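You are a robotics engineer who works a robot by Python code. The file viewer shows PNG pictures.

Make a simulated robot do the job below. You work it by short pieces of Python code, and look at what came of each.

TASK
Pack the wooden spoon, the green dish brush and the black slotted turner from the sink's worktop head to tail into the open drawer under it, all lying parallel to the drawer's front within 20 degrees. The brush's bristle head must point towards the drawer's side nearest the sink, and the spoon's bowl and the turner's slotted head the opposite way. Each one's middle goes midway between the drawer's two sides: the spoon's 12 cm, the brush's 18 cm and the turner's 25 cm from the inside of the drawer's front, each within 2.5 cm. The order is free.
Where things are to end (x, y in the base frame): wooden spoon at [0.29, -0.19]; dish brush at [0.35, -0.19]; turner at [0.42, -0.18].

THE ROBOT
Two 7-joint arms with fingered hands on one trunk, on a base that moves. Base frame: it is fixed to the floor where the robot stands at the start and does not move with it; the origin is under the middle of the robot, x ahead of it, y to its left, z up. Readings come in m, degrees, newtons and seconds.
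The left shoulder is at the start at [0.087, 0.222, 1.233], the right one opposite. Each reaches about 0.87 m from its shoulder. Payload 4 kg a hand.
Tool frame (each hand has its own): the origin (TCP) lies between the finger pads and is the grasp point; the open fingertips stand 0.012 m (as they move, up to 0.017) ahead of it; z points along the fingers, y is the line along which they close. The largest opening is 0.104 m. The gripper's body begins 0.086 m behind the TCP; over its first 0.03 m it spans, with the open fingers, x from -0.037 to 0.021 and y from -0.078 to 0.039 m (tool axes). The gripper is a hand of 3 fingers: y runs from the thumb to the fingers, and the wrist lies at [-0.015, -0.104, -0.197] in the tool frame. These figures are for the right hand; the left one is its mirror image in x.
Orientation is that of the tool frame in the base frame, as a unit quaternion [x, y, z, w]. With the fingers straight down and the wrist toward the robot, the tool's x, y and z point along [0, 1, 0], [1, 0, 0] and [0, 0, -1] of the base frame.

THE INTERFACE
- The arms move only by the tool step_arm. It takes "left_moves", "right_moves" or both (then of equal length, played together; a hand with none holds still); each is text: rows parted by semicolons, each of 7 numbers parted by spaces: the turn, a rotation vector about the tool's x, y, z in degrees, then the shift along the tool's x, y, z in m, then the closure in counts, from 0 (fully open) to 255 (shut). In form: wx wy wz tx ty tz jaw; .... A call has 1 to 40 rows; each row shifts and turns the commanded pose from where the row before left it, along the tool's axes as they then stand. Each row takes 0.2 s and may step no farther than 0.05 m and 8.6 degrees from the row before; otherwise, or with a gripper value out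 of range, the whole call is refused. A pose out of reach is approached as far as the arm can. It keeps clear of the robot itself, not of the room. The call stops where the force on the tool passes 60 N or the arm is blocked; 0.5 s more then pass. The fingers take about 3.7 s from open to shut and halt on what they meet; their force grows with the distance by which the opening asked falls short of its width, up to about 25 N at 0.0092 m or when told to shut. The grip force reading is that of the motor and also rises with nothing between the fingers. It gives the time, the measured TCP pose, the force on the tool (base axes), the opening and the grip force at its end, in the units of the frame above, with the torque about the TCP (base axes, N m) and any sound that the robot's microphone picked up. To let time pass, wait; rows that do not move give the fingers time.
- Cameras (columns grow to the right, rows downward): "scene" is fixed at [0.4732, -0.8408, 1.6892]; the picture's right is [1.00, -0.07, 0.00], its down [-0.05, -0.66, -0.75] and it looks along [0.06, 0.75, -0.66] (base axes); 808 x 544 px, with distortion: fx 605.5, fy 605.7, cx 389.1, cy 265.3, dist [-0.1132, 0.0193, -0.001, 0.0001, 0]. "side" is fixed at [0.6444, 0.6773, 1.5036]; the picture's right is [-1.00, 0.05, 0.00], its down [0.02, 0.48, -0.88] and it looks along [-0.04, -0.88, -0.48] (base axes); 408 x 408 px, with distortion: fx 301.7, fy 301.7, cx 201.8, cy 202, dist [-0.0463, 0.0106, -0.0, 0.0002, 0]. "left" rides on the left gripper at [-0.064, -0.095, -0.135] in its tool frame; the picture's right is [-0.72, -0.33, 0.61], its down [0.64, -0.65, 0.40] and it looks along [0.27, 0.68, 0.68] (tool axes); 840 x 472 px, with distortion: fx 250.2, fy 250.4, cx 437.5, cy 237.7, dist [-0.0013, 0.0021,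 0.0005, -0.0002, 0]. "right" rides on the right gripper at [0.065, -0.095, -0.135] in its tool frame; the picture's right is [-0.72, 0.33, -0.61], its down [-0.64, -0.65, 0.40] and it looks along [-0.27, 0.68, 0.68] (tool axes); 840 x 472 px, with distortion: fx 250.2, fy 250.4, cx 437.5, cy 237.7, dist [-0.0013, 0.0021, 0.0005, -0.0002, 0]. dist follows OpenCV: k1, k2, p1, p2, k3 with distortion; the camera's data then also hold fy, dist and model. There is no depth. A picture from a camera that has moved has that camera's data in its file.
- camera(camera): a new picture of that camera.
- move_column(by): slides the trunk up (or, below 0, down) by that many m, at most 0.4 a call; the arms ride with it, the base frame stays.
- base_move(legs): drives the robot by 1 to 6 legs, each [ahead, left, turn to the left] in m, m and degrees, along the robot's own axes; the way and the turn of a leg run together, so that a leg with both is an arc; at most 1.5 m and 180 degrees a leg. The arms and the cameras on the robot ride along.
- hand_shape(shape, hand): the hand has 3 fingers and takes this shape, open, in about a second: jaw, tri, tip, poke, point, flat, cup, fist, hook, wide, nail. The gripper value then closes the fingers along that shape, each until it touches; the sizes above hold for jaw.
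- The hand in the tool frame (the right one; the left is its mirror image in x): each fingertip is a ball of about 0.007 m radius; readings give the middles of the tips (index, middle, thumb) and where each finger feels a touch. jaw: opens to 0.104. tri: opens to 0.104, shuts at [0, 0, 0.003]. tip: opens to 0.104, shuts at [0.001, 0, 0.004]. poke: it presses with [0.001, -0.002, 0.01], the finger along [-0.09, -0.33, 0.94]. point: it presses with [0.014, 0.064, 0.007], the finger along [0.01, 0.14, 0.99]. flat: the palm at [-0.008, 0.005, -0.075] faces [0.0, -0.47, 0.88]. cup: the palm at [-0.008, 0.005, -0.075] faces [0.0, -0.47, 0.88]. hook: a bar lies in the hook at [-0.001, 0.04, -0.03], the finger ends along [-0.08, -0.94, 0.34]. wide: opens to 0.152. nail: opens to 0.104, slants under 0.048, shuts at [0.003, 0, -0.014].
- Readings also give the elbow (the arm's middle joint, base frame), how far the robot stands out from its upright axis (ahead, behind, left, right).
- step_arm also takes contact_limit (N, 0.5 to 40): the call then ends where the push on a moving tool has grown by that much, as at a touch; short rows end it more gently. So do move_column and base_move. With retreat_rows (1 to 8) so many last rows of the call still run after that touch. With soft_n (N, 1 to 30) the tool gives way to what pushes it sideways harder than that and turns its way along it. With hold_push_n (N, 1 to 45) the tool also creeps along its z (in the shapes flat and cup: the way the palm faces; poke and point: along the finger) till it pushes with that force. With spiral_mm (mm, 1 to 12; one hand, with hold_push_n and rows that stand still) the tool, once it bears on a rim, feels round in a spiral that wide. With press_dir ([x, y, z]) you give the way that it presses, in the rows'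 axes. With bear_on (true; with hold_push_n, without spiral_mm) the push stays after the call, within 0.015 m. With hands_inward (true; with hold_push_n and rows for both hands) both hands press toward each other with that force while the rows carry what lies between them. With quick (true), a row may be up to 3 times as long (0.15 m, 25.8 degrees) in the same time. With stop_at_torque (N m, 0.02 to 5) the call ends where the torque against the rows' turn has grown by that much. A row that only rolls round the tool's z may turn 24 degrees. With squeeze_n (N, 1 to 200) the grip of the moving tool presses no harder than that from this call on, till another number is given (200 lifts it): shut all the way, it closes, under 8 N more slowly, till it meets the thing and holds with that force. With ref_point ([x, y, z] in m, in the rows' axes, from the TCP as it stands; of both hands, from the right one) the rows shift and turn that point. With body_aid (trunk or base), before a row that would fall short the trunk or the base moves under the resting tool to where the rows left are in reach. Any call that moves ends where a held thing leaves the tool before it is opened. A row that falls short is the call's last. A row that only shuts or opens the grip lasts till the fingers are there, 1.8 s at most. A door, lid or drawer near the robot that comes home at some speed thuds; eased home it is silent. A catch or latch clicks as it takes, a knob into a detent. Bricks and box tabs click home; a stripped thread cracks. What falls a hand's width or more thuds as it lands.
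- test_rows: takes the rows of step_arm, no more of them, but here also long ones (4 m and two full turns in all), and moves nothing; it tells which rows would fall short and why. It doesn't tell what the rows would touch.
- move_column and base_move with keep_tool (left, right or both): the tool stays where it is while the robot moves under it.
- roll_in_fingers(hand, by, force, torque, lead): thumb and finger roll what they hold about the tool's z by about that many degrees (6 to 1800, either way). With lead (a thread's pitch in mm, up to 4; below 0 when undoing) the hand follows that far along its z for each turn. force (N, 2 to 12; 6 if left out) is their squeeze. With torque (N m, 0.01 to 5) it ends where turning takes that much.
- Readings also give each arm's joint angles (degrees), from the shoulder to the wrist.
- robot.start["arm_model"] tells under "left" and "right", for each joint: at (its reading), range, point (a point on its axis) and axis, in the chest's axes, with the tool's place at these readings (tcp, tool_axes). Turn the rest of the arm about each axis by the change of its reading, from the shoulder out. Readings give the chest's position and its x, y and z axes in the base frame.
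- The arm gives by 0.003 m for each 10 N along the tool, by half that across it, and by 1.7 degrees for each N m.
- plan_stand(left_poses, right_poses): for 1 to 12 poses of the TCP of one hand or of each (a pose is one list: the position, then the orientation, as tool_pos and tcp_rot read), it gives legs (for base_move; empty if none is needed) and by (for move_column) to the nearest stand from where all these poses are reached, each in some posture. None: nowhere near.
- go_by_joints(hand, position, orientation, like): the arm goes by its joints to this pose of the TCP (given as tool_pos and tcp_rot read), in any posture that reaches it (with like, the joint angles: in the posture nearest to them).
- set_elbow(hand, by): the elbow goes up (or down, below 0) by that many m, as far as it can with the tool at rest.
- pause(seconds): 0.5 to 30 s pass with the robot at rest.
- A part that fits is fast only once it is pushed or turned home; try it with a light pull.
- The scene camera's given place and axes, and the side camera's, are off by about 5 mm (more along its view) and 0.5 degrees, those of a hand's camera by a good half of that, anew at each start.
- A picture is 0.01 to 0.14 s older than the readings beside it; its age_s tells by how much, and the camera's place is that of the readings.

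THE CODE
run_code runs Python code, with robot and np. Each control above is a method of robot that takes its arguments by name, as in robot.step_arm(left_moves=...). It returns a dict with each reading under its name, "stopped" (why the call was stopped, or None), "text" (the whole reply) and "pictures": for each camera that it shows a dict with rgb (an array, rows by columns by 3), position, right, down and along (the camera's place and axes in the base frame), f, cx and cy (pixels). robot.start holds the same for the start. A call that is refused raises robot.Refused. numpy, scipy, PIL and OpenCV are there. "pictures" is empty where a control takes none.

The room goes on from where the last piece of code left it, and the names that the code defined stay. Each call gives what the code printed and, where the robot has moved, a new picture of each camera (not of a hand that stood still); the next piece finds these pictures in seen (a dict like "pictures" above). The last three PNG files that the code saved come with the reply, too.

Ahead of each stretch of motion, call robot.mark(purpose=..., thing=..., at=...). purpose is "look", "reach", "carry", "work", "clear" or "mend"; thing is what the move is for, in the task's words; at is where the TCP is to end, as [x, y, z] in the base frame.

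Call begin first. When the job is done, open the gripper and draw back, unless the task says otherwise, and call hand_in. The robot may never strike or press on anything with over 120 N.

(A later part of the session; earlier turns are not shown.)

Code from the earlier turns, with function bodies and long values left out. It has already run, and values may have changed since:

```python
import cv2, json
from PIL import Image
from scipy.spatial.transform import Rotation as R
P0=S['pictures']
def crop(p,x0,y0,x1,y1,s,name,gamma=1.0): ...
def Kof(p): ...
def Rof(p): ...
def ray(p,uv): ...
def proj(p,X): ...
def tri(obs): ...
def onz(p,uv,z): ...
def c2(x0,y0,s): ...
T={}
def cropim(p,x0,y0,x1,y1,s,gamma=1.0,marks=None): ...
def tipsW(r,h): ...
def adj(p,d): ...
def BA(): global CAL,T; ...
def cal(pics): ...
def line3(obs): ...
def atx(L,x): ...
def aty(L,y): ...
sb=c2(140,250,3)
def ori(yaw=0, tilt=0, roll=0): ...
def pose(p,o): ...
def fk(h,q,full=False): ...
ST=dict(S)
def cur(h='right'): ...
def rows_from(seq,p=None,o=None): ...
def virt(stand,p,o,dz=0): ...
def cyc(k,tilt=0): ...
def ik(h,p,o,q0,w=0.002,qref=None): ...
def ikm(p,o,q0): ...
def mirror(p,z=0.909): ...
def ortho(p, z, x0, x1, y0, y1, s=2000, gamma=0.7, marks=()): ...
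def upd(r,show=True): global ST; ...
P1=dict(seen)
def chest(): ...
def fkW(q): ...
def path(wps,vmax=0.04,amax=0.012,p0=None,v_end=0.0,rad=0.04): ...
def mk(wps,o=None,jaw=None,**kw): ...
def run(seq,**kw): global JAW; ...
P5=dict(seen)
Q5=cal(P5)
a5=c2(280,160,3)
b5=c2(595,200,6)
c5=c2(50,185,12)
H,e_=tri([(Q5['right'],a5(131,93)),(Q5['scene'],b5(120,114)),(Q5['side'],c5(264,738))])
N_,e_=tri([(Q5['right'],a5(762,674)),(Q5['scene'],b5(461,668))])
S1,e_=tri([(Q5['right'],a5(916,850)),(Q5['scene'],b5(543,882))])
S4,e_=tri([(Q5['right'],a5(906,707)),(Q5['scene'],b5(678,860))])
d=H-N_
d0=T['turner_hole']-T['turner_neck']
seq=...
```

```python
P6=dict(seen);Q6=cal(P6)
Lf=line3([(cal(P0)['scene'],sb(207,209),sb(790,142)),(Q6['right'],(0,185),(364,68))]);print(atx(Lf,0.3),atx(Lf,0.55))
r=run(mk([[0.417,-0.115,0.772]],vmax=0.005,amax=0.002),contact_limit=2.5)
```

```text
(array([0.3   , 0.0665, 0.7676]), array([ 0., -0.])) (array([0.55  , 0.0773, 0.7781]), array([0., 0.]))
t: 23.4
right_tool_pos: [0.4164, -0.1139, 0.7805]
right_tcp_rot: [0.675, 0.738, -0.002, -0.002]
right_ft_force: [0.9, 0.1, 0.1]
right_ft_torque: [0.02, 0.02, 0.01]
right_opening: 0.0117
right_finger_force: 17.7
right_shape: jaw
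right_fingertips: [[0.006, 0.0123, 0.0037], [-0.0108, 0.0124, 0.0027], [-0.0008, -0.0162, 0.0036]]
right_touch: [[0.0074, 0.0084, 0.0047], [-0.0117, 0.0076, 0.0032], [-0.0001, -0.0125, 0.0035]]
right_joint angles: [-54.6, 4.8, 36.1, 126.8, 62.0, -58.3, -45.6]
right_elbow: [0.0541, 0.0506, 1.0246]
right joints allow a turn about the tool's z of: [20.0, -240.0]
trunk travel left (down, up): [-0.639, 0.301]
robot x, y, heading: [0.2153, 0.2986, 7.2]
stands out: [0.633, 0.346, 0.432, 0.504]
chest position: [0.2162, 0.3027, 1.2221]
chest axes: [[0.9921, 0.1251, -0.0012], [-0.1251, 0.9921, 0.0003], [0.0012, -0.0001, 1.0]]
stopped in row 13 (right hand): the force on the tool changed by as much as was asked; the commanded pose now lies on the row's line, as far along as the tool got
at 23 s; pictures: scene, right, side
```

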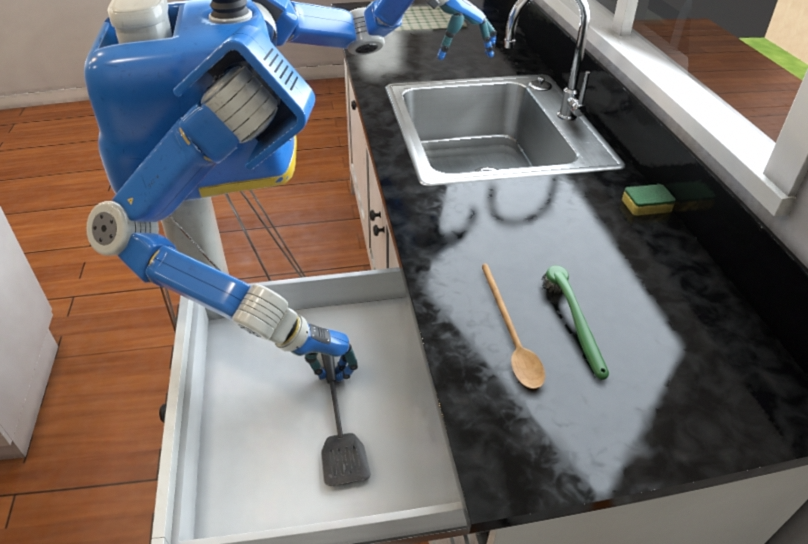

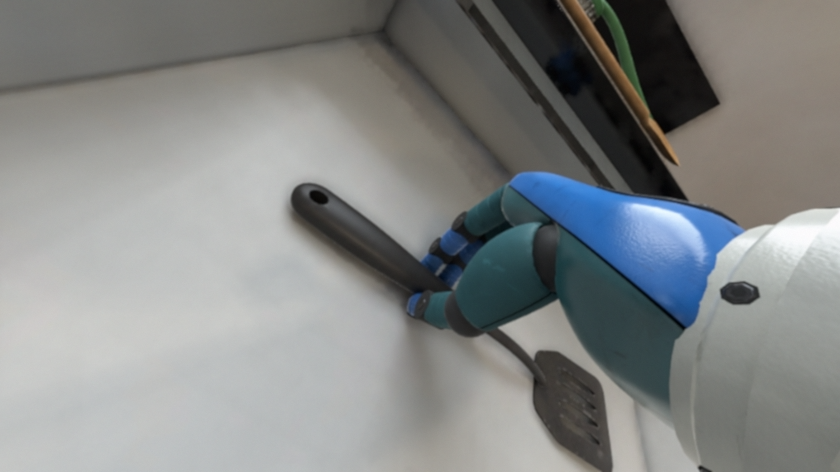

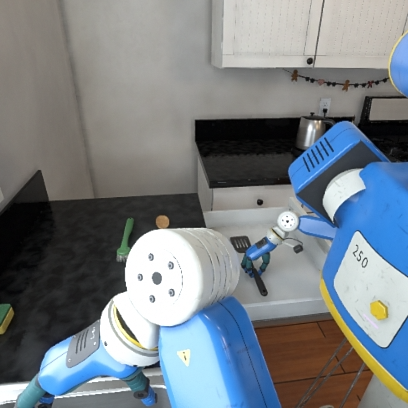

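```python
Q0=cal(P0);Q1=cal(P1)
def plane_view(p,O,U,V,u0,u1,v0,v1,s=3500,gamma=0.7):
    us=np.arange(u0,u1,1/s);vs=np.arange(v1,v0,-1/s);UU,VV=np.meshgrid(us,vs)
    Pw=O+UU.ravel()[:,None]*U+VV.ravel()[:,None]*V
    uv=proj(p,Pw).astype(np.float32)
    im=cv2.remap(p['rgb'],uv[:,0].reshape(UU.shape),uv[:,1].reshape(UU.shape),cv2.INTER_CUBIC)
    im=np.ascontiguousarray((255*(im/255.)**gamma).astype(np.uint8))
    for u in np.arange(np.ceil(u0*50)/50,u1,0.02):
        cv2.putText(im,'%.2f'%u,(int((u-u0)*s)-14,12),0,0.35,(255,255,0),1)
        for v in np.arange(np.ceil(v0*100)/100,v1,0.01): cv2.circle(im,(int(round((u-u0)*s)),int(round((v1-v)*s))),1,(255,255,0),-1)
    for v in np.arange(np.ceil(v0*100)/100,v1,0.01): cv2.putText(im,'%.2f'%v,(2,int((v1-v)*s)+4),0,0.35,(255,255,0),1)
    return im
k=np.tan(np.radians(4.9));O=np.array([T['brush_hole'][0]+k*T['brush_hole'][1],0,0]);U=np.array([k,-1,0]);V=np.array([0,0,1.])
print(O)
Image.fromarray(np.vstack([plane_view(p,O,U,V,0.0,0.29,0.895,0.97) for p in (Q6['right'],Q0['left'],Q0['right'],Q0['scene'])])).save('a.png')
Image.fromarray(np.hstack([ortho(p,0.934,0.80,0.90,-0.29,0.0,2800) for p in (Q0['scene'],Q0['side'],Q0['right'],Q1['right'])])).save('b.png')
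```

```text
[0.8361 0.     0.    ]
at 23 s; pictures: a.png, b.png
```

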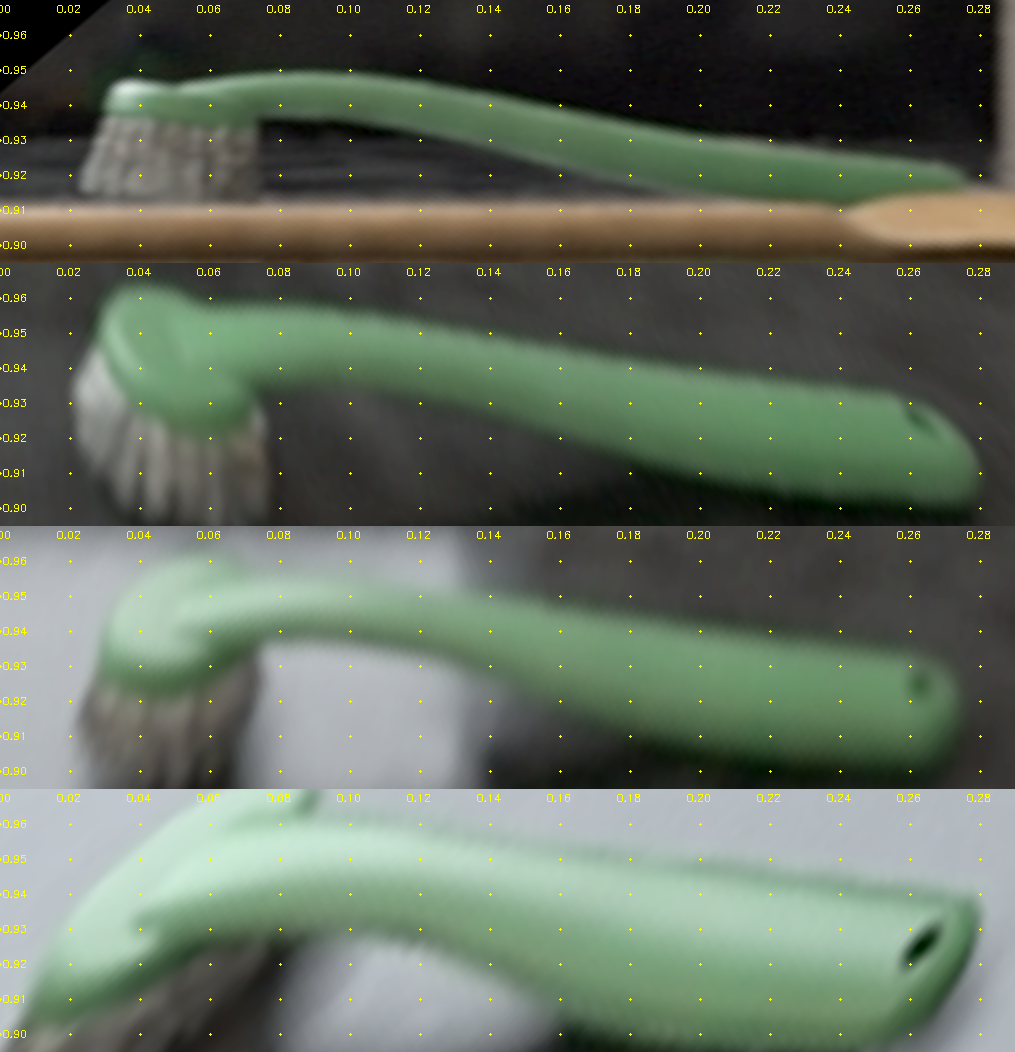

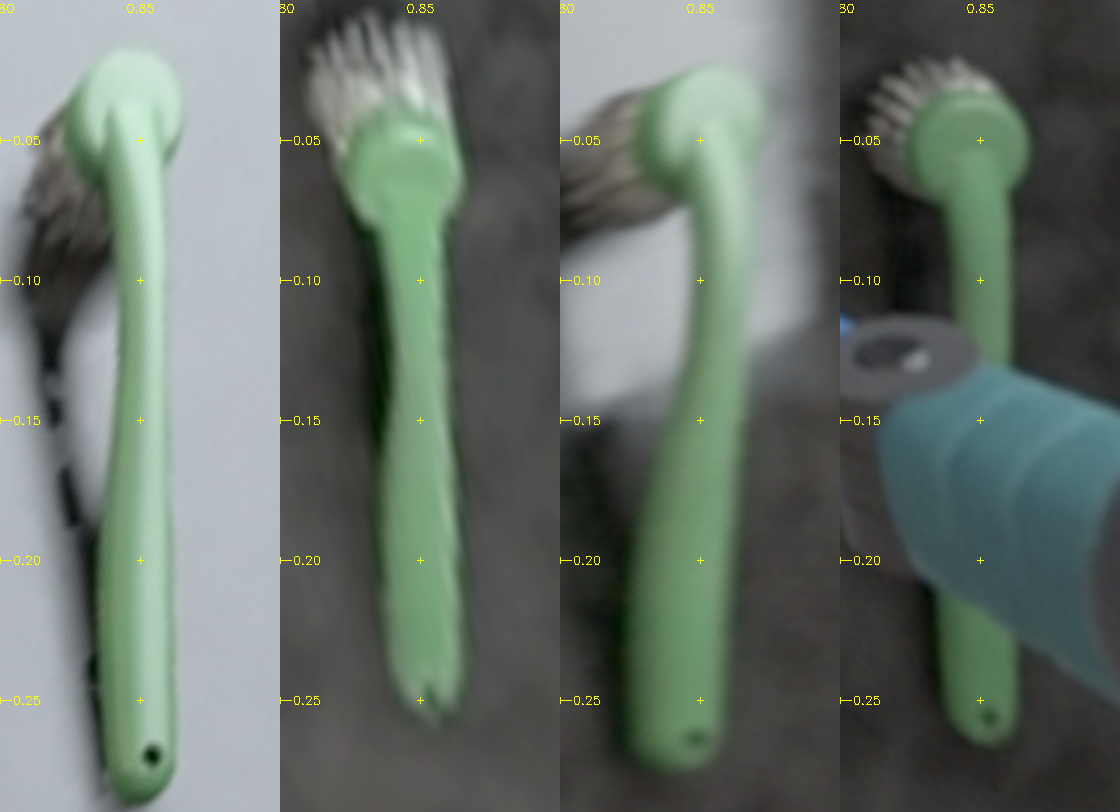

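```python
OB=ori(5,0,10)
gB=np.array([0.8488,-0.145,0.936]);upB=-OB.apply([0,0,1])
p,o=cur()
Pp=path([[0.417,-0.118,0.86],[0.46,-0.14,0.965],[0.62,-0.155,1.0],gB+upB*0.075,gB+upB*0.035],vmax=0.04,amax=0.009,rad=0.06)
n=len(Pp);dv=(o.inv()*OB).as_rotvec()
sm=lambda t:np.clip(t,0,1)**2*(3-2*np.clip(t,0,1))
seq=[(Pp[i],o*R.from_rotvec(dv*sm((i-2)/(n-7))),145) for i in range(n)]
tr=robot.test_rows(right_moves=rows_from(seq))['text'];print(n,tr)
if tr.startswith('every'):
    robot.mark(purpose='clear',thing='black slotted turner',at=p.tolist())
    r=run([(p,o,160)])
    robot.mark(purpose='reach',thing='green dish brush',at=gB.tolist())
    r=run(seq)
```

```text
20 every row is in reach
right fingertips at the last pose, as now bent (base frame): [[0.861, -0.146, 0.969], [0.862, -0.163, 0.967], [0.832, -0.154, 0.969]]
t: 25.4
right_tool_pos: [0.4158, -0.1145, 0.7787]
right_tcp_rot: [0.675, 0.738, -0.001, -0.001]
right_ft_force: [0.2, -0.6, -0.6]
right_mean force: [-0.09, 0.06, 0.6]
right_ft_torque: [-0.02, 0.0, -0.03]
right_opening: 0.0408
right_finger_force: 0.0
right_shape: jaw
right_fingertips: [[0.0062, 0.0277, 0.0047], [-0.0108, 0.0261, 0.0037], [0.0004, -0.0274, 0.003]]
right_joint angles: [-54.4, 4.9, 36.1, 126.5, 62.1, -58.3, -45.6]
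right_elbow: [0.054, 0.0464, 1.023]
right joints allow a turn about the tool's z of: [20.0, -240.0]
trunk travel left (down, up): [-0.639, 0.301]
robot x, y, heading: [0.2153, 0.2987, 7.2]
stands out: [0.633, 0.346, 0.432, 0.505]
chest position: [0.2162, 0.3026, 1.2221]
chest axes: [[0.9921, 0.1251, -0.0011], [-0.1251, 0.9921, 0.0003], [0.0012, -0.0002, 1.0]]
t: 30.2
right_tool_pos: [0.851, -0.1544, 0.9738]
right_tcp_rot: [0.673, 0.734, 0.06, -0.065]
right_ft_force: [0.2, 0.4, -0.2]
right_ft_torque: [-0.02, 0.05, 0.03]
right_opening: 0.045
right_finger_force: 0.0
right_shape: jaw
right_fingertips: [[0.0059, 0.0289, 0.0042], [-0.0106, 0.0295, 0.0041], [-0.0003, -0.0296, 0.0026]]
right_joint angles: [15.0, 59.4, 11.2, 80.6, 68.3, -72.6, -4.3]
right_elbow: [0.4403, -0.1712, 1.0801]
right joints allow a turn about the tool's z of: [150.0, -70.0]
trunk travel left (down, up): [-0.639, 0.301]
robot x, y, heading: [0.2153, 0.2986, 7.2]
stands out: [0.638, 0.346, 0.431, 0.626]
chest position: [0.2179, 0.3009, 1.223]
chest axes: [[0.9921, 0.1251, -0.0025], [-0.1251, 0.9921, 0.0014], [0.0026, -0.0011, 1.0]]
at 30 s; pictures: scene, right, side
```

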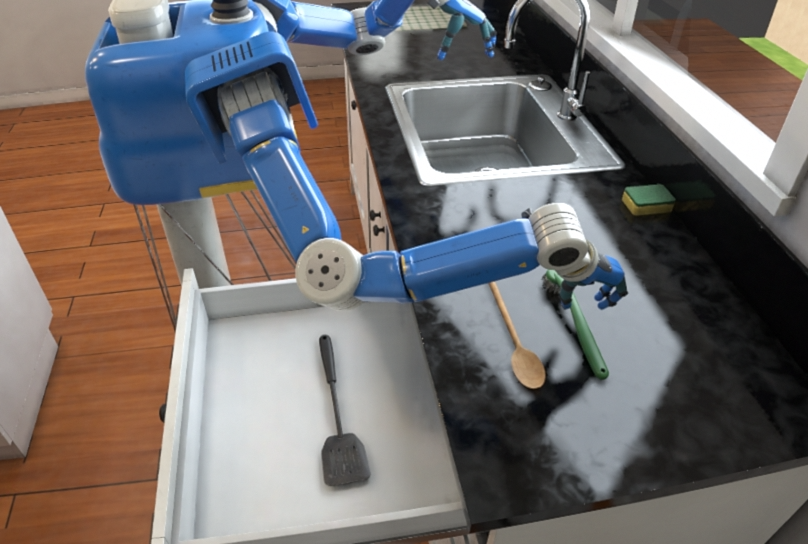

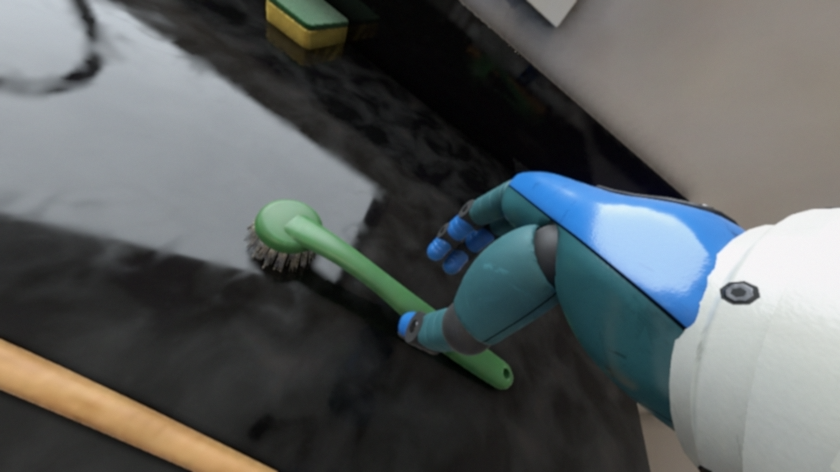

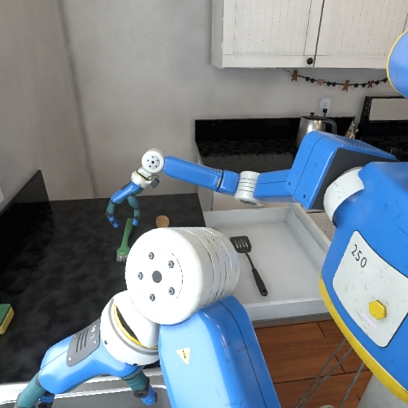

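```python
P7=dict(seen);Q7=cal(P7)
tg=[(0.29,-0.19),(0.35,-0.19),(0.42,-0.18)]
Image.fromarray(ortho(Q7['scene'],0.777,0.14,0.60,-0.48,0.12,1600,1.0,tg)).save('a.png')
cl=np.array([[0.8361+k*u,-u,z] for u,z in [(0.09,0.943),(0.12,0.9405),(0.145,0.934),(0.17,0.928),(0.2,0.923),(0.24,0.919)]]+[T['brush_hole'],T['brush_head']]+[T['spoon_end']+(T['spoon_neck']-T['spoon_end'])*t for t in np.linspace(0,1,11)])
Image.fromarray(cropim(Q7['right'],0,170,540,472,2,0.7,cl)).save('b.png')
```

```text
at 30 s; pictures: a.png, b.png
```

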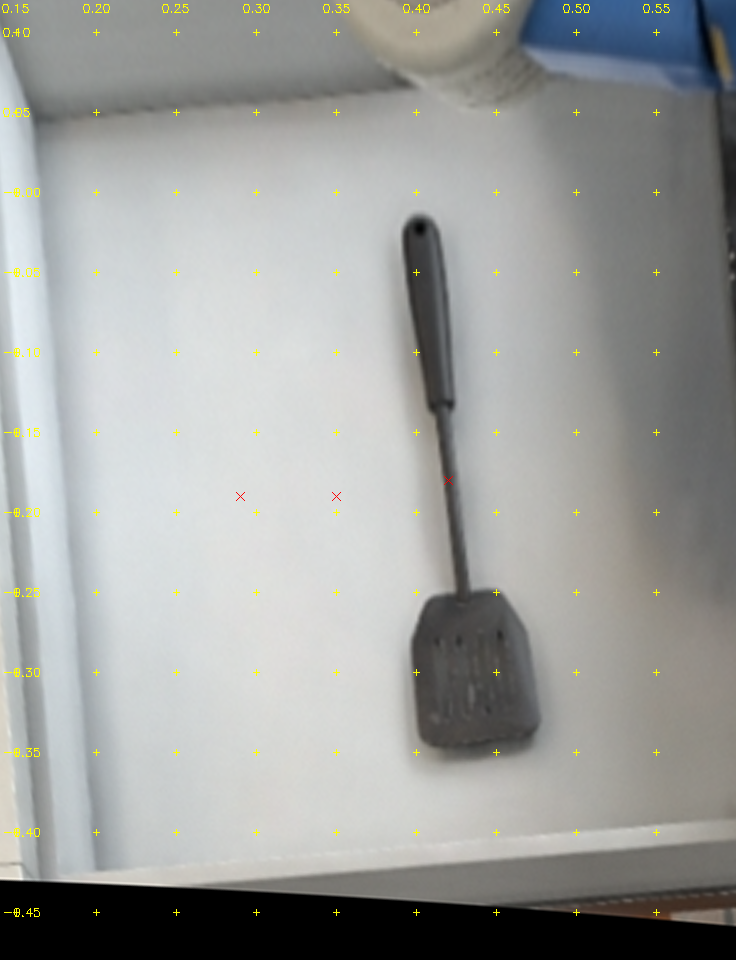

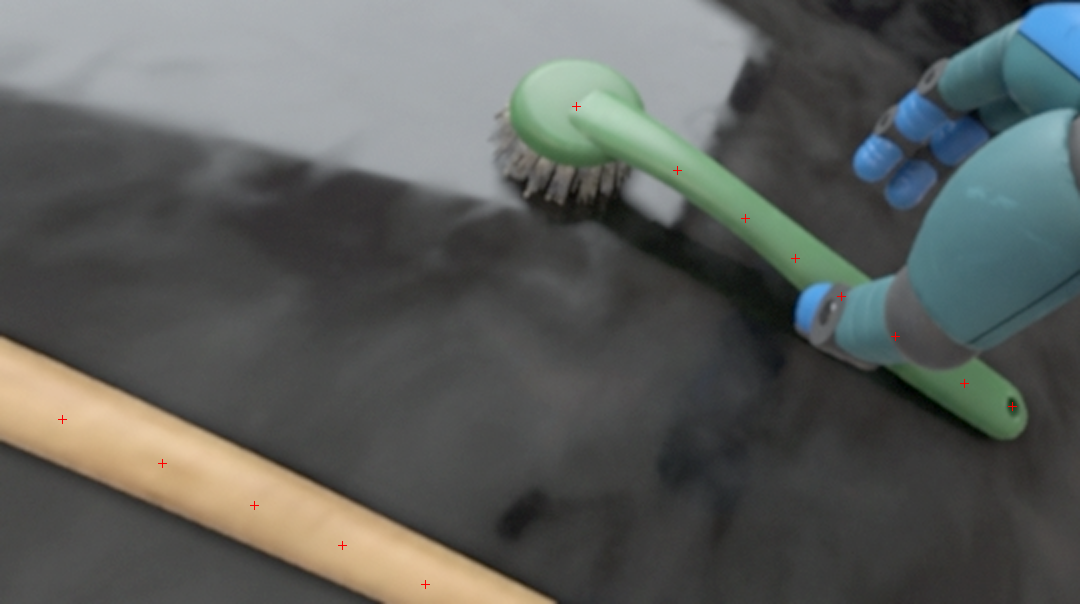

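```python
robot.mark(purpose='reach',thing='green dish brush',at=gB.tolist())
seq=mk([gB],o=OB,jaw=165,vmax=0.01,amax=0.005)
seq+=[(gB,OB,255),(gB,OB,255)]
r=run(seq,squeeze_n=18)
```

```text
t: 33.9
right_tool_pos: [0.8472, -0.1432, 0.9344]
right_tcp_rot: [0.673, 0.734, 0.06, -0.065]
right_ft_force: [0.7, 0.4, -0.1]
right_mean force: [0.1, -0.17, 0.01]
right_ft_torque: [0.0, -0.03, 0.0]
right_opening: 0.009
right_finger_force: 17.8
right_shape: jaw
right_fingertips: [[0.0071, 0.0069, 0.0027], [-0.0116, 0.0059, 0.001], [-0.0006, -0.0003, -0.0011]]
right_touch: [[0.0066, 0.0129, -0.014], -, -]
right_joint angles: [12.7, 56.4, 9.8, 81.0, 66.3, -68.9, -4.6]
right_elbow: [0.4325, -0.1629, 1.0637]
right joints allow a turn about the tool's z of: [150.0, -70.0]
trunk travel left (down, up): [-0.639, 0.301]
robot x, y, heading: [0.2153, 0.2986, 7.2]
stands out: [0.633, 0.346, 0.431, 0.616]
chest position: [0.218, 0.3009, 1.223]
chest axes: [[0.9921, 0.1251, -0.0026], [-0.1251, 0.9921, 0.0015], [0.0027, -0.0011, 1.0]]
at 34 s; pictures: scene, right, side
```

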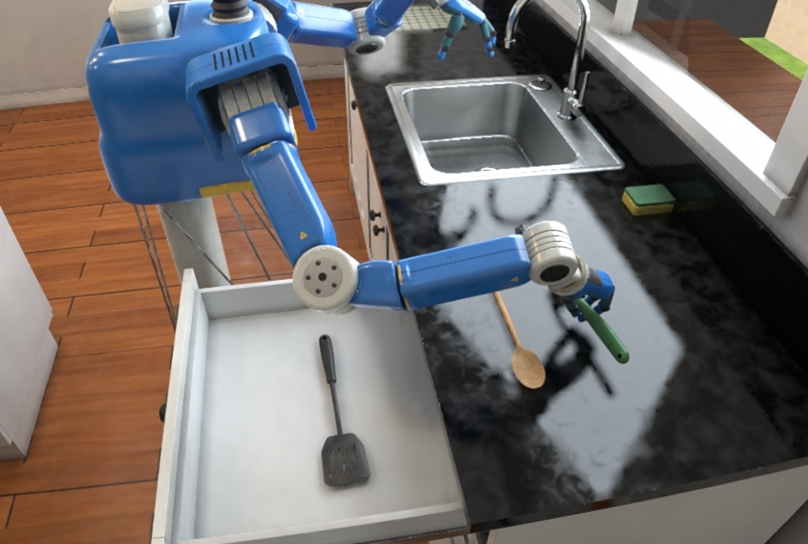

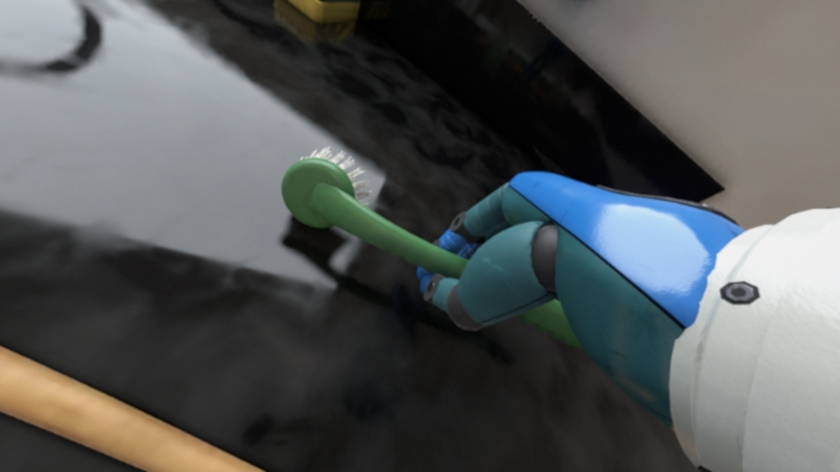

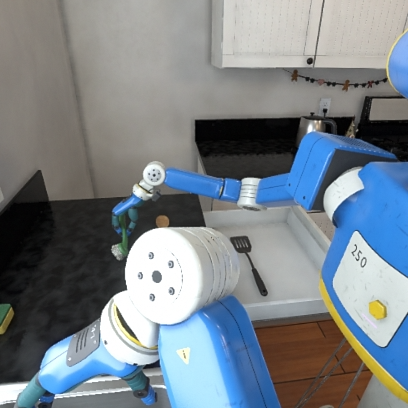

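```python
P8={c_:robot.camera(camera=c_)['pictures'][c_] for c_ in ('scene','side','right')};Q8=cal(P8)
Image.fromarray(cropim(Q8['right'],260,130,620,380,3,0.6)).save('a.png')
Image.fromarray(cropim(Q8['scene'],530,260,650,400,7,0.6)).save('b.png')
Image.fromarray(cropim(Q8['side'],95,190,160,270,12,0.6)).save('c.png')
```

```text
at 34 s; pictures: a.png, b.png, c.png
```

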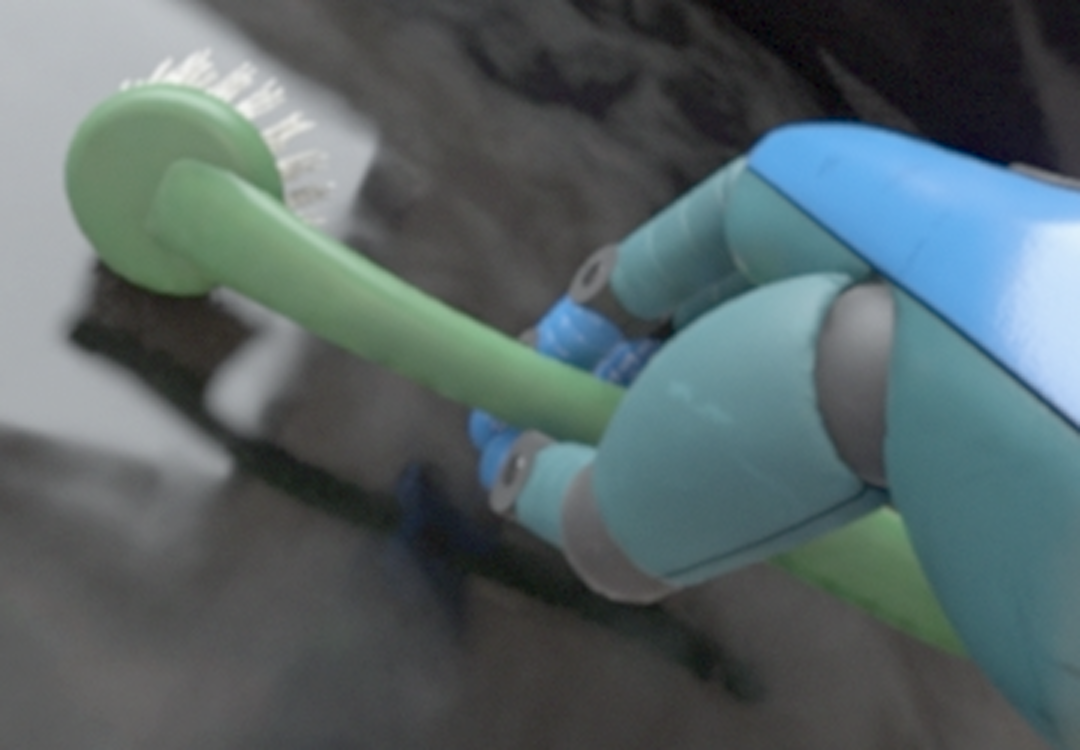

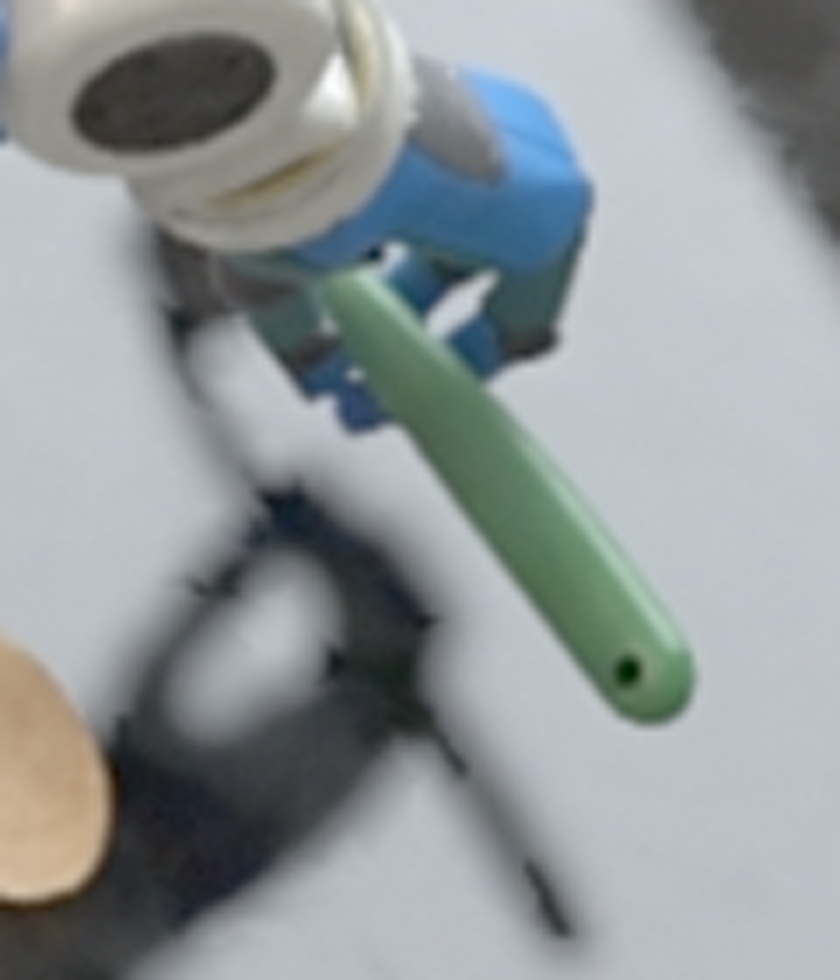

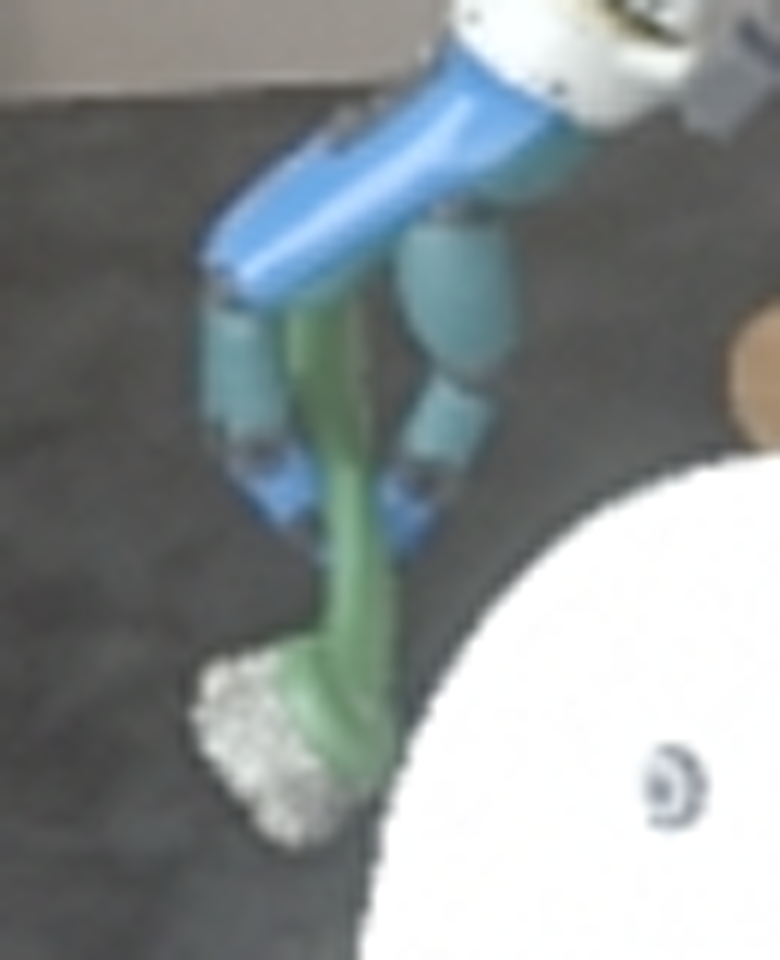

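```python
p,o=cur()
robot.mark(purpose='mend',thing='green dish brush',at=[0.847,-0.143,0.927])
js=[255,250,240,228,216,204,192,180,168,156,145]
seq=[(p+np.array([0,0,-0.007])*min(1,(i+1)/3)+np.array([0,0.0002,0])*(i+1),o,j) for i,j in enumerate(js)]
r=run(seq)
```

```text
t: 37.4
right_tool_pos: [0.847, -0.1412, 0.9276]
right_tcp_rot: [0.673, 0.734, 0.06, -0.065]
right_ft_force: [0.8, -0.1, 0.7]
right_ft_torque: [0.03, 0.02, 0.02]
right_opening: 0.0436
right_finger_force: 0.2
right_shape: jaw
right_fingertips: [[0.005, 0.0292, 0.0035], [-0.0112, 0.0302, 0.0036], [0.0002, -0.0303, 0.0033]]
right_joint angles: [12.3, 55.9, 9.6, 81.2, 65.9, -68.3, -4.7]
right_elbow: [0.4306, -0.1598, 1.0615]
right joints allow a turn about the tool's z of: [150.0, -70.0]
trunk travel left (down, up): [-0.639, 0.301]
robot x, y, heading: [0.2153, 0.2986, 7.2]
stands out: [0.636, 0.346, 0.432, 0.614]
chest position: [0.2178, 0.301, 1.223]
chest axes: [[0.9921, 0.1251, -0.0024], [-0.1251, 0.9921, 0.0014], [0.0026, -0.0011, 1.0]]
at 37 s; pictures: scene, right, side
```

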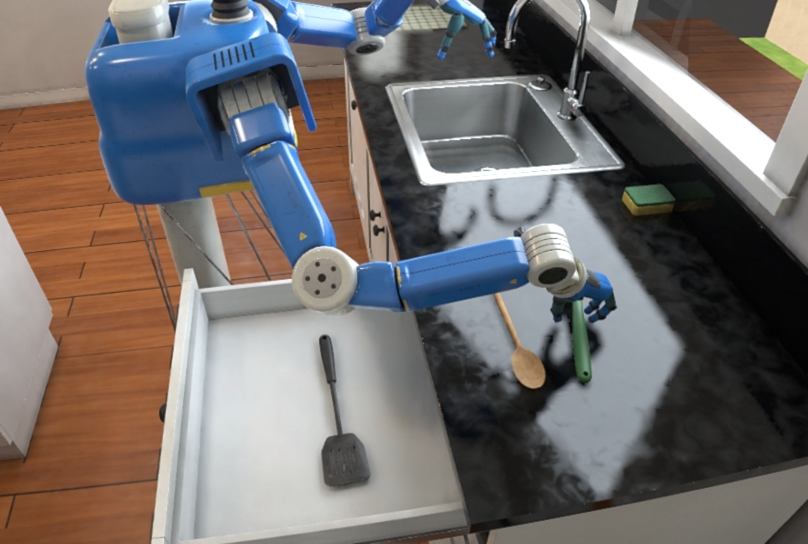

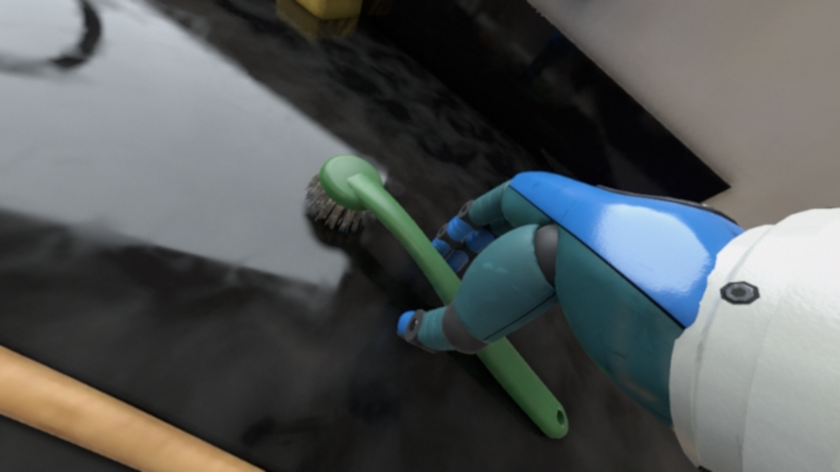

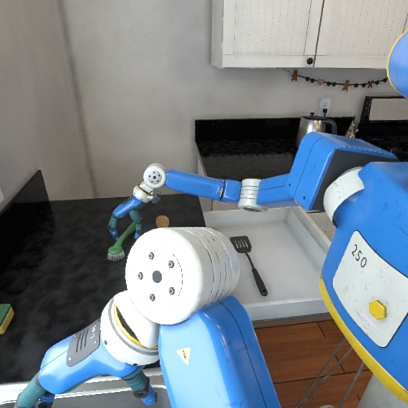

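```python
P9=dict(seen);Q9=cal(P9)
Image.fromarray(cropim(Q9['right'],290,140,590,450,3,0.6)).save('a.png')
Image.fromarray(cropim(Q9['scene'],530,260,650,400,7,0.6)).save('b.png')
print(onz(Q9['right'],(560,417),0.9247),onz(Q9['right'],(351,180),0.945),onz(Q9['scene'],(585,374),0.9247))
Image.fromarray(np.hstack([ortho(Q7['right'],0.938,0.80,0.90,-0.29,0.0,3400),ortho(Q9['right'],0.938,0.80,0.92,-0.29,0.0,3400)])).save('c.png')
```

```text
[ 0.8274 -0.264   0.9247] [ 0.8623 -0.0577  0.945 ] [ 0.8277 -0.2681  0.9247]
at 37 s; pictures: a.png, b.png, c.png
```

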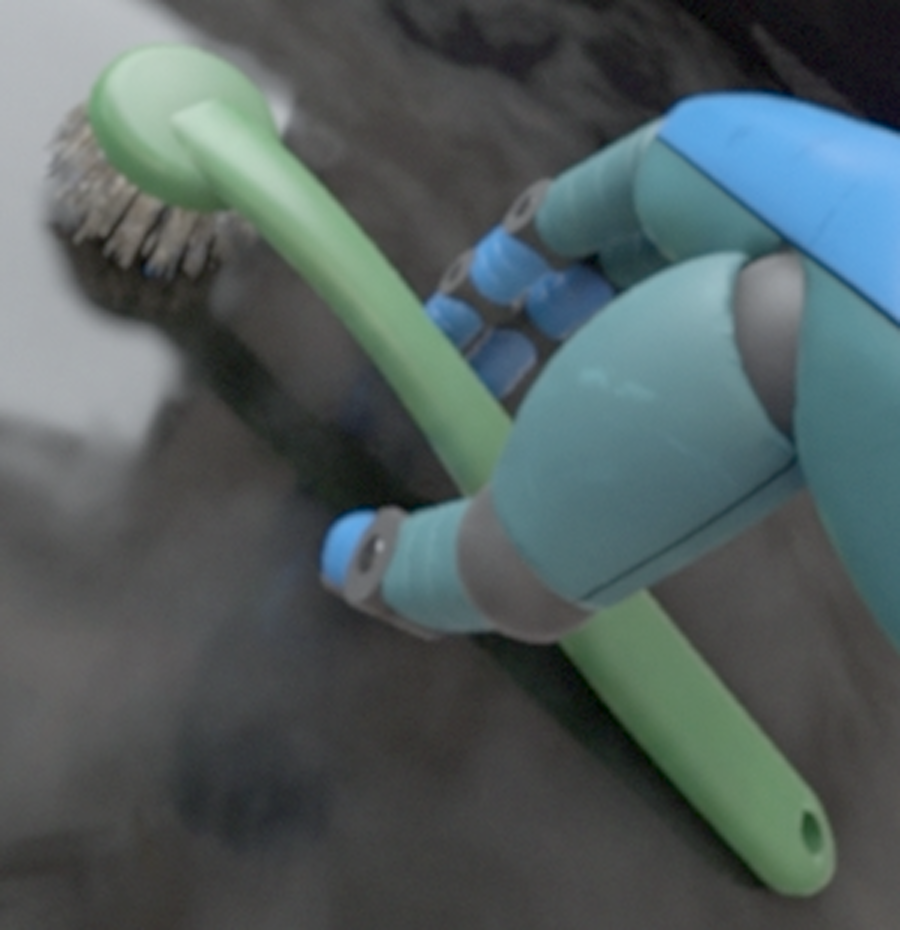

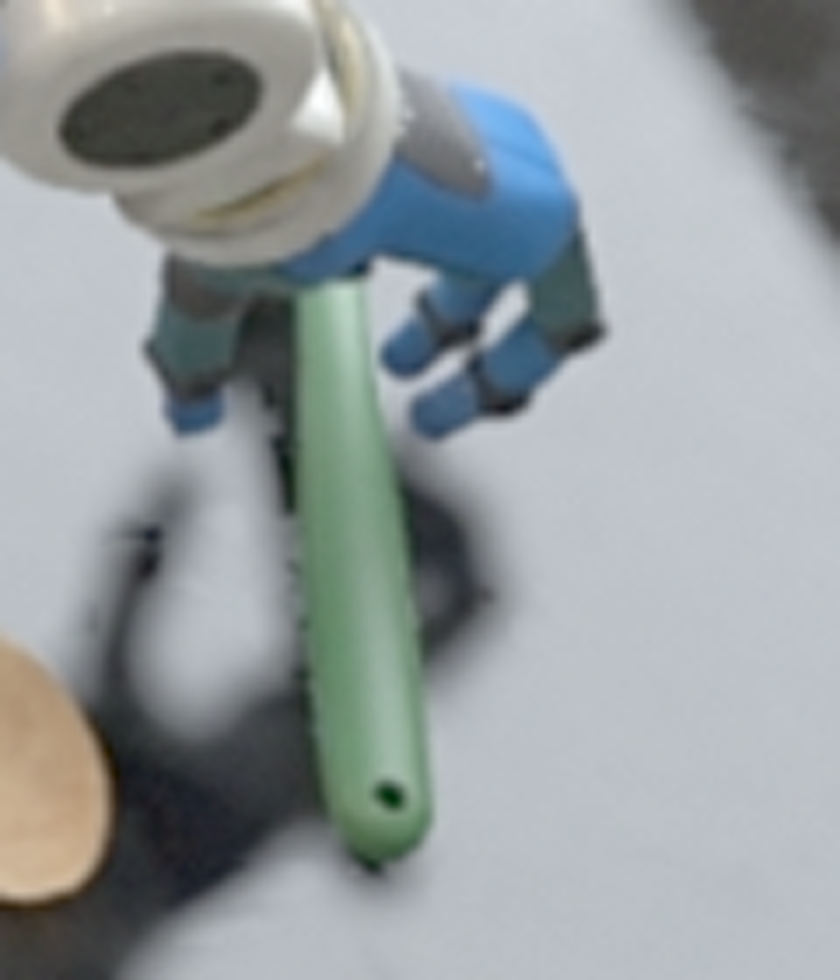

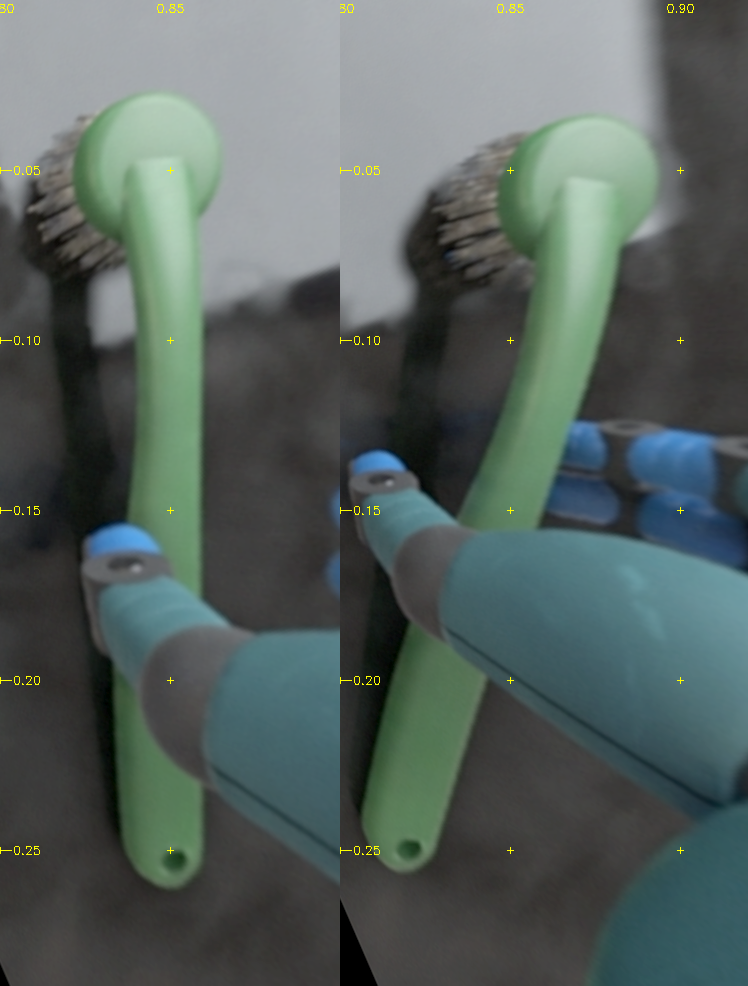

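```python
a9=c2(290,140,3)
Hh=onz(Q9['right'],a9(183,107),0.945);Ho=onz(Q9['right'],a9(811,832),0.9247);print(Hh,Ho,np.linalg.norm((Hh-Ho)[:2]),np.linalg.norm((T['brush_head']-T['brush_hole'])[:2]))
ax=(Hh-Ho);ax[2]=0;ax/=np.linalg.norm(ax);yawB=np.degrees(np.arctan2(-ax[0],ax[1]));print(yawB)
gB=Hh-ax*0.074;gB[2]=0.9428;OB2=ori(yawB,0,10);print(gB)
robot.mark(purpose='mend',thing='green dish brush',at=gB.tolist())
r=run(mk([gB],o=OB2,jaw=175,vmax=0.006,amax=0.004))
```

```text
[ 0.8654 -0.0549  0.945 ] [ 0.8274 -0.2638  0.9247] 0.2123339595305097 0.21336690408940273
-10.292876884402313
[ 0.8522 -0.1277  0.9428]
t: 38.9
right_tool_pos: [0.852, -0.1285, 0.9448]
right_tcp_rot: [0.765, 0.639, 0.068, -0.054]
right_ft_force: [1.2, 0.4, -0.6]
right_ft_torque: [-0.04, 0.01, -0.01]
right_opening: 0.0335
right_finger_force: 0.0
right_shape: jaw
right_fingertips: [[0.0057, 0.0231, 0.0033], [-0.0113, 0.0229, 0.0042], [0.0003, -0.0244, 0.0024]]
right_joint angles: [11.3, 55.3, 8.8, 90.1, 52.4, -69.6, 19.0]
right_elbow: [0.4261, -0.1636, 1.0564]
right joints allow a turn about the tool's z of: [140.0, -90.0]
trunk travel left (down, up): [-0.639, 0.301]
robot x, y, heading: [0.2153, 0.2987, 7.2]
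stands out: [0.634, 0.346, 0.432, 0.581]
chest position: [0.2178, 0.3011, 1.223]
chest axes: [[0.9921, 0.1251, -0.0024], [-0.1251, 0.9921, 0.0013], [0.0026, -0.0009, 1.0]]
at 39 s; pictures: scene, right, side
```

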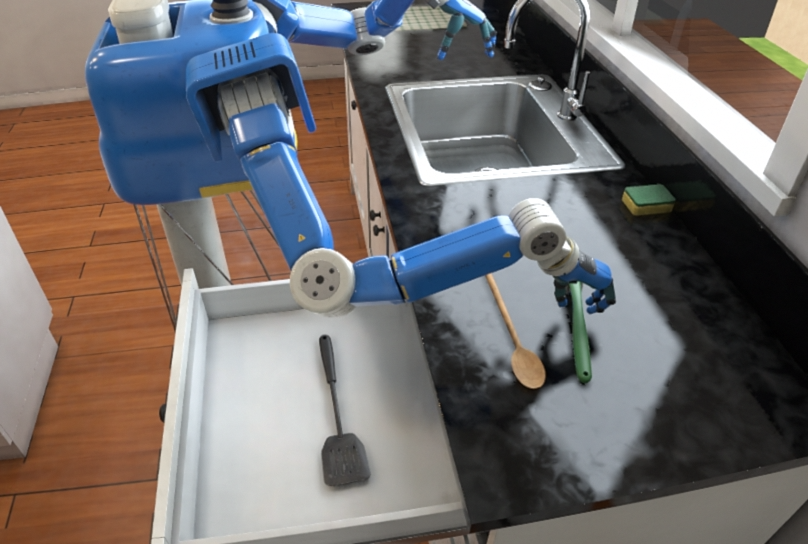

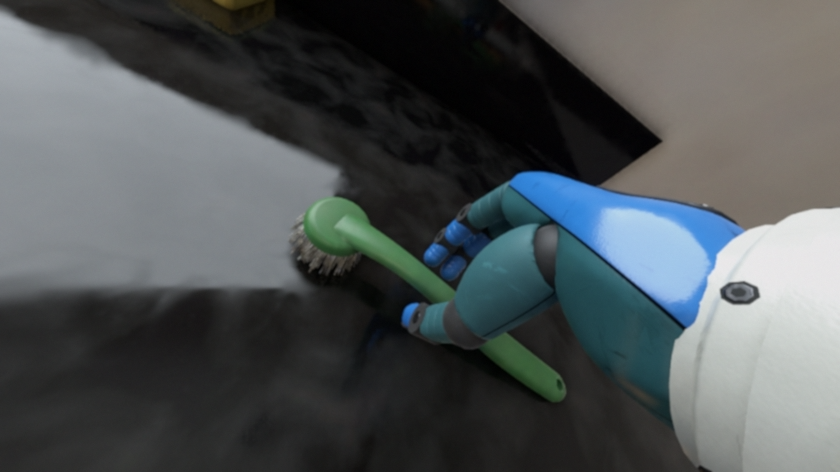

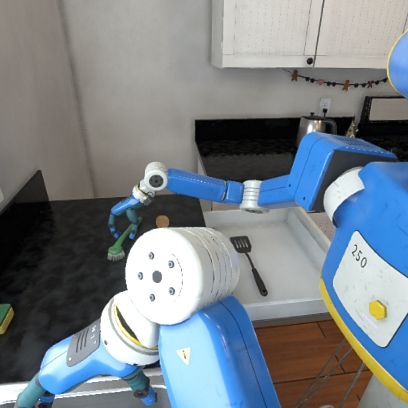

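```python
p,o=cur();p2=p+[0,0,-0.0015]
r=run([(p2,o,190),(p2,o,255),(p2,o,255)],squeeze_n=7.5)
```

```text
t: 40.7
right_tool_pos: [0.8523, -0.128, 0.9427]
right_tcp_rot: [0.764, 0.639, 0.067, -0.055]
right_ft_force: [0.7, -1.0, 0.5]
right_mean force: [-0.3, -0.07, 0.87]
right_ft_torque: [-0.02, -0.02, 0.04]
right_opening: 0.0096
right_finger_force: 7.7
right_shape: jaw
right_fingertips: [[0.0063, 0.0112, 0.0039], [-0.0111, 0.0121, 0.0042], [0.001, -0.0152, 0.0029]]
right_touch: [[0.0061, 0.007, 0.0038], [-0.0118, 0.0074, 0.0036], [-0.0002, -0.0088, 0.0023]]
right_joint angles: [11.3, 55.2, 8.7, 90.0, 52.4, -69.5, 19.0]
right_elbow: [0.4244, -0.1628, 1.0525]
right joints allow a turn about the tool's z of: [140.0, -90.0]
trunk travel left (down, up): [-0.639, 0.301]
robot x, y, heading: [0.2153, 0.2986, 7.2]
stands out: [0.633, 0.346, 0.432, 0.58]
chest position: [0.2177, 0.3011, 1.223]
chest axes: [[0.9921, 0.1251, -0.0023], [-0.1251, 0.9921, 0.0012], [0.0025, -0.0009, 1.0]]
at 41 s; pictures: scene, right, side
```

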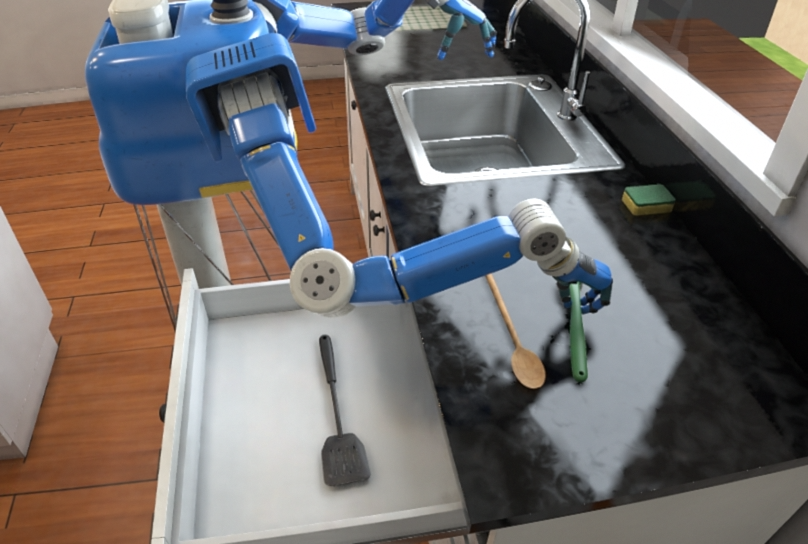

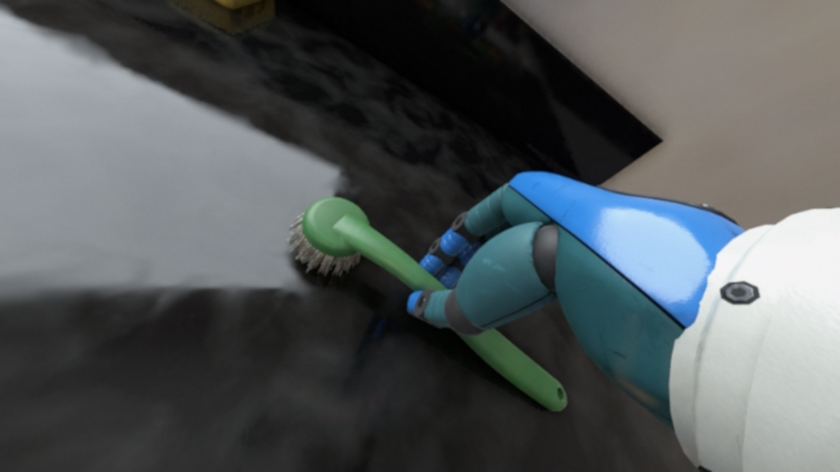

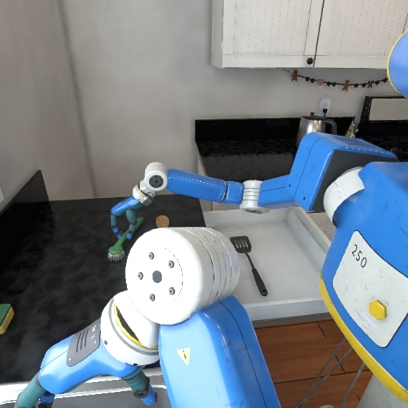

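```python
P10=dict(seen);Q10=cal(P10);R10=dict(ST)
Hh2=onz(Q10['right'],(336,221),0.945);Ho2=onz(Q10['right'],(560,394),0.9247);ax2=Hh2-Ho2;print(Hh2,Ho2,np.degrees(np.arctan2(-ax2[0],ax2[1])))
robot.mark(purpose='carry',thing='green dish brush',at=[0.351,-0.161,0.80])
p,o=cur()
r=run(mk([p+[0,0,0.035],p+[-0.02,-0.003,0.062]],o=o,vmax=0.016,amax=0.005))
```

```text
[ 0.8662 -0.0572  0.945 ] [ 0.8209 -0.267   0.9247] -12.18763973501226
t: 42.7
right_tool_pos: [0.831, -0.1318, 1.0047]
right_tcp_rot: [0.764, 0.639, 0.068, -0.055]
right_ft_force: [-0.2, 0.3, -0.4]
right_ft_torque: [-0.03, -0.01, -0.01]
right_opening: 0.0095
right_finger_force: 7.6
right_shape: jaw
right_fingertips: [[0.0063, 0.0112, 0.0039], [-0.0128, 0.0118, 0.0039], [0.0002, -0.0156, 0.0033]]
right_touch: [[0.0058, 0.0077, 0.0048], [-0.0112, 0.006, 0.0033], [-0.0002, -0.0092, 0.0029]]
right_joint angles: [10.0, 59.8, 14.0, 96.3, 56.5, -76.4, 21.7]
right_elbow: [0.4174, -0.1776, 1.0759]
right joints allow a turn about the tool's z of: [160.0, -110.0]
trunk travel left (down, up): [-0.639, 0.301]
robot x, y, heading: [0.2153, 0.2987, 7.2]
stands out: [0.633, 0.346, 0.431, 0.59]
chest position: [0.2179, 0.301, 1.223]
chest axes: [[0.9921, 0.1251, -0.0025], [-0.1251, 0.9921, 0.0014], [0.0026, -0.0011, 1.0]]
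at 43 s; pictures: scene, right, side
```

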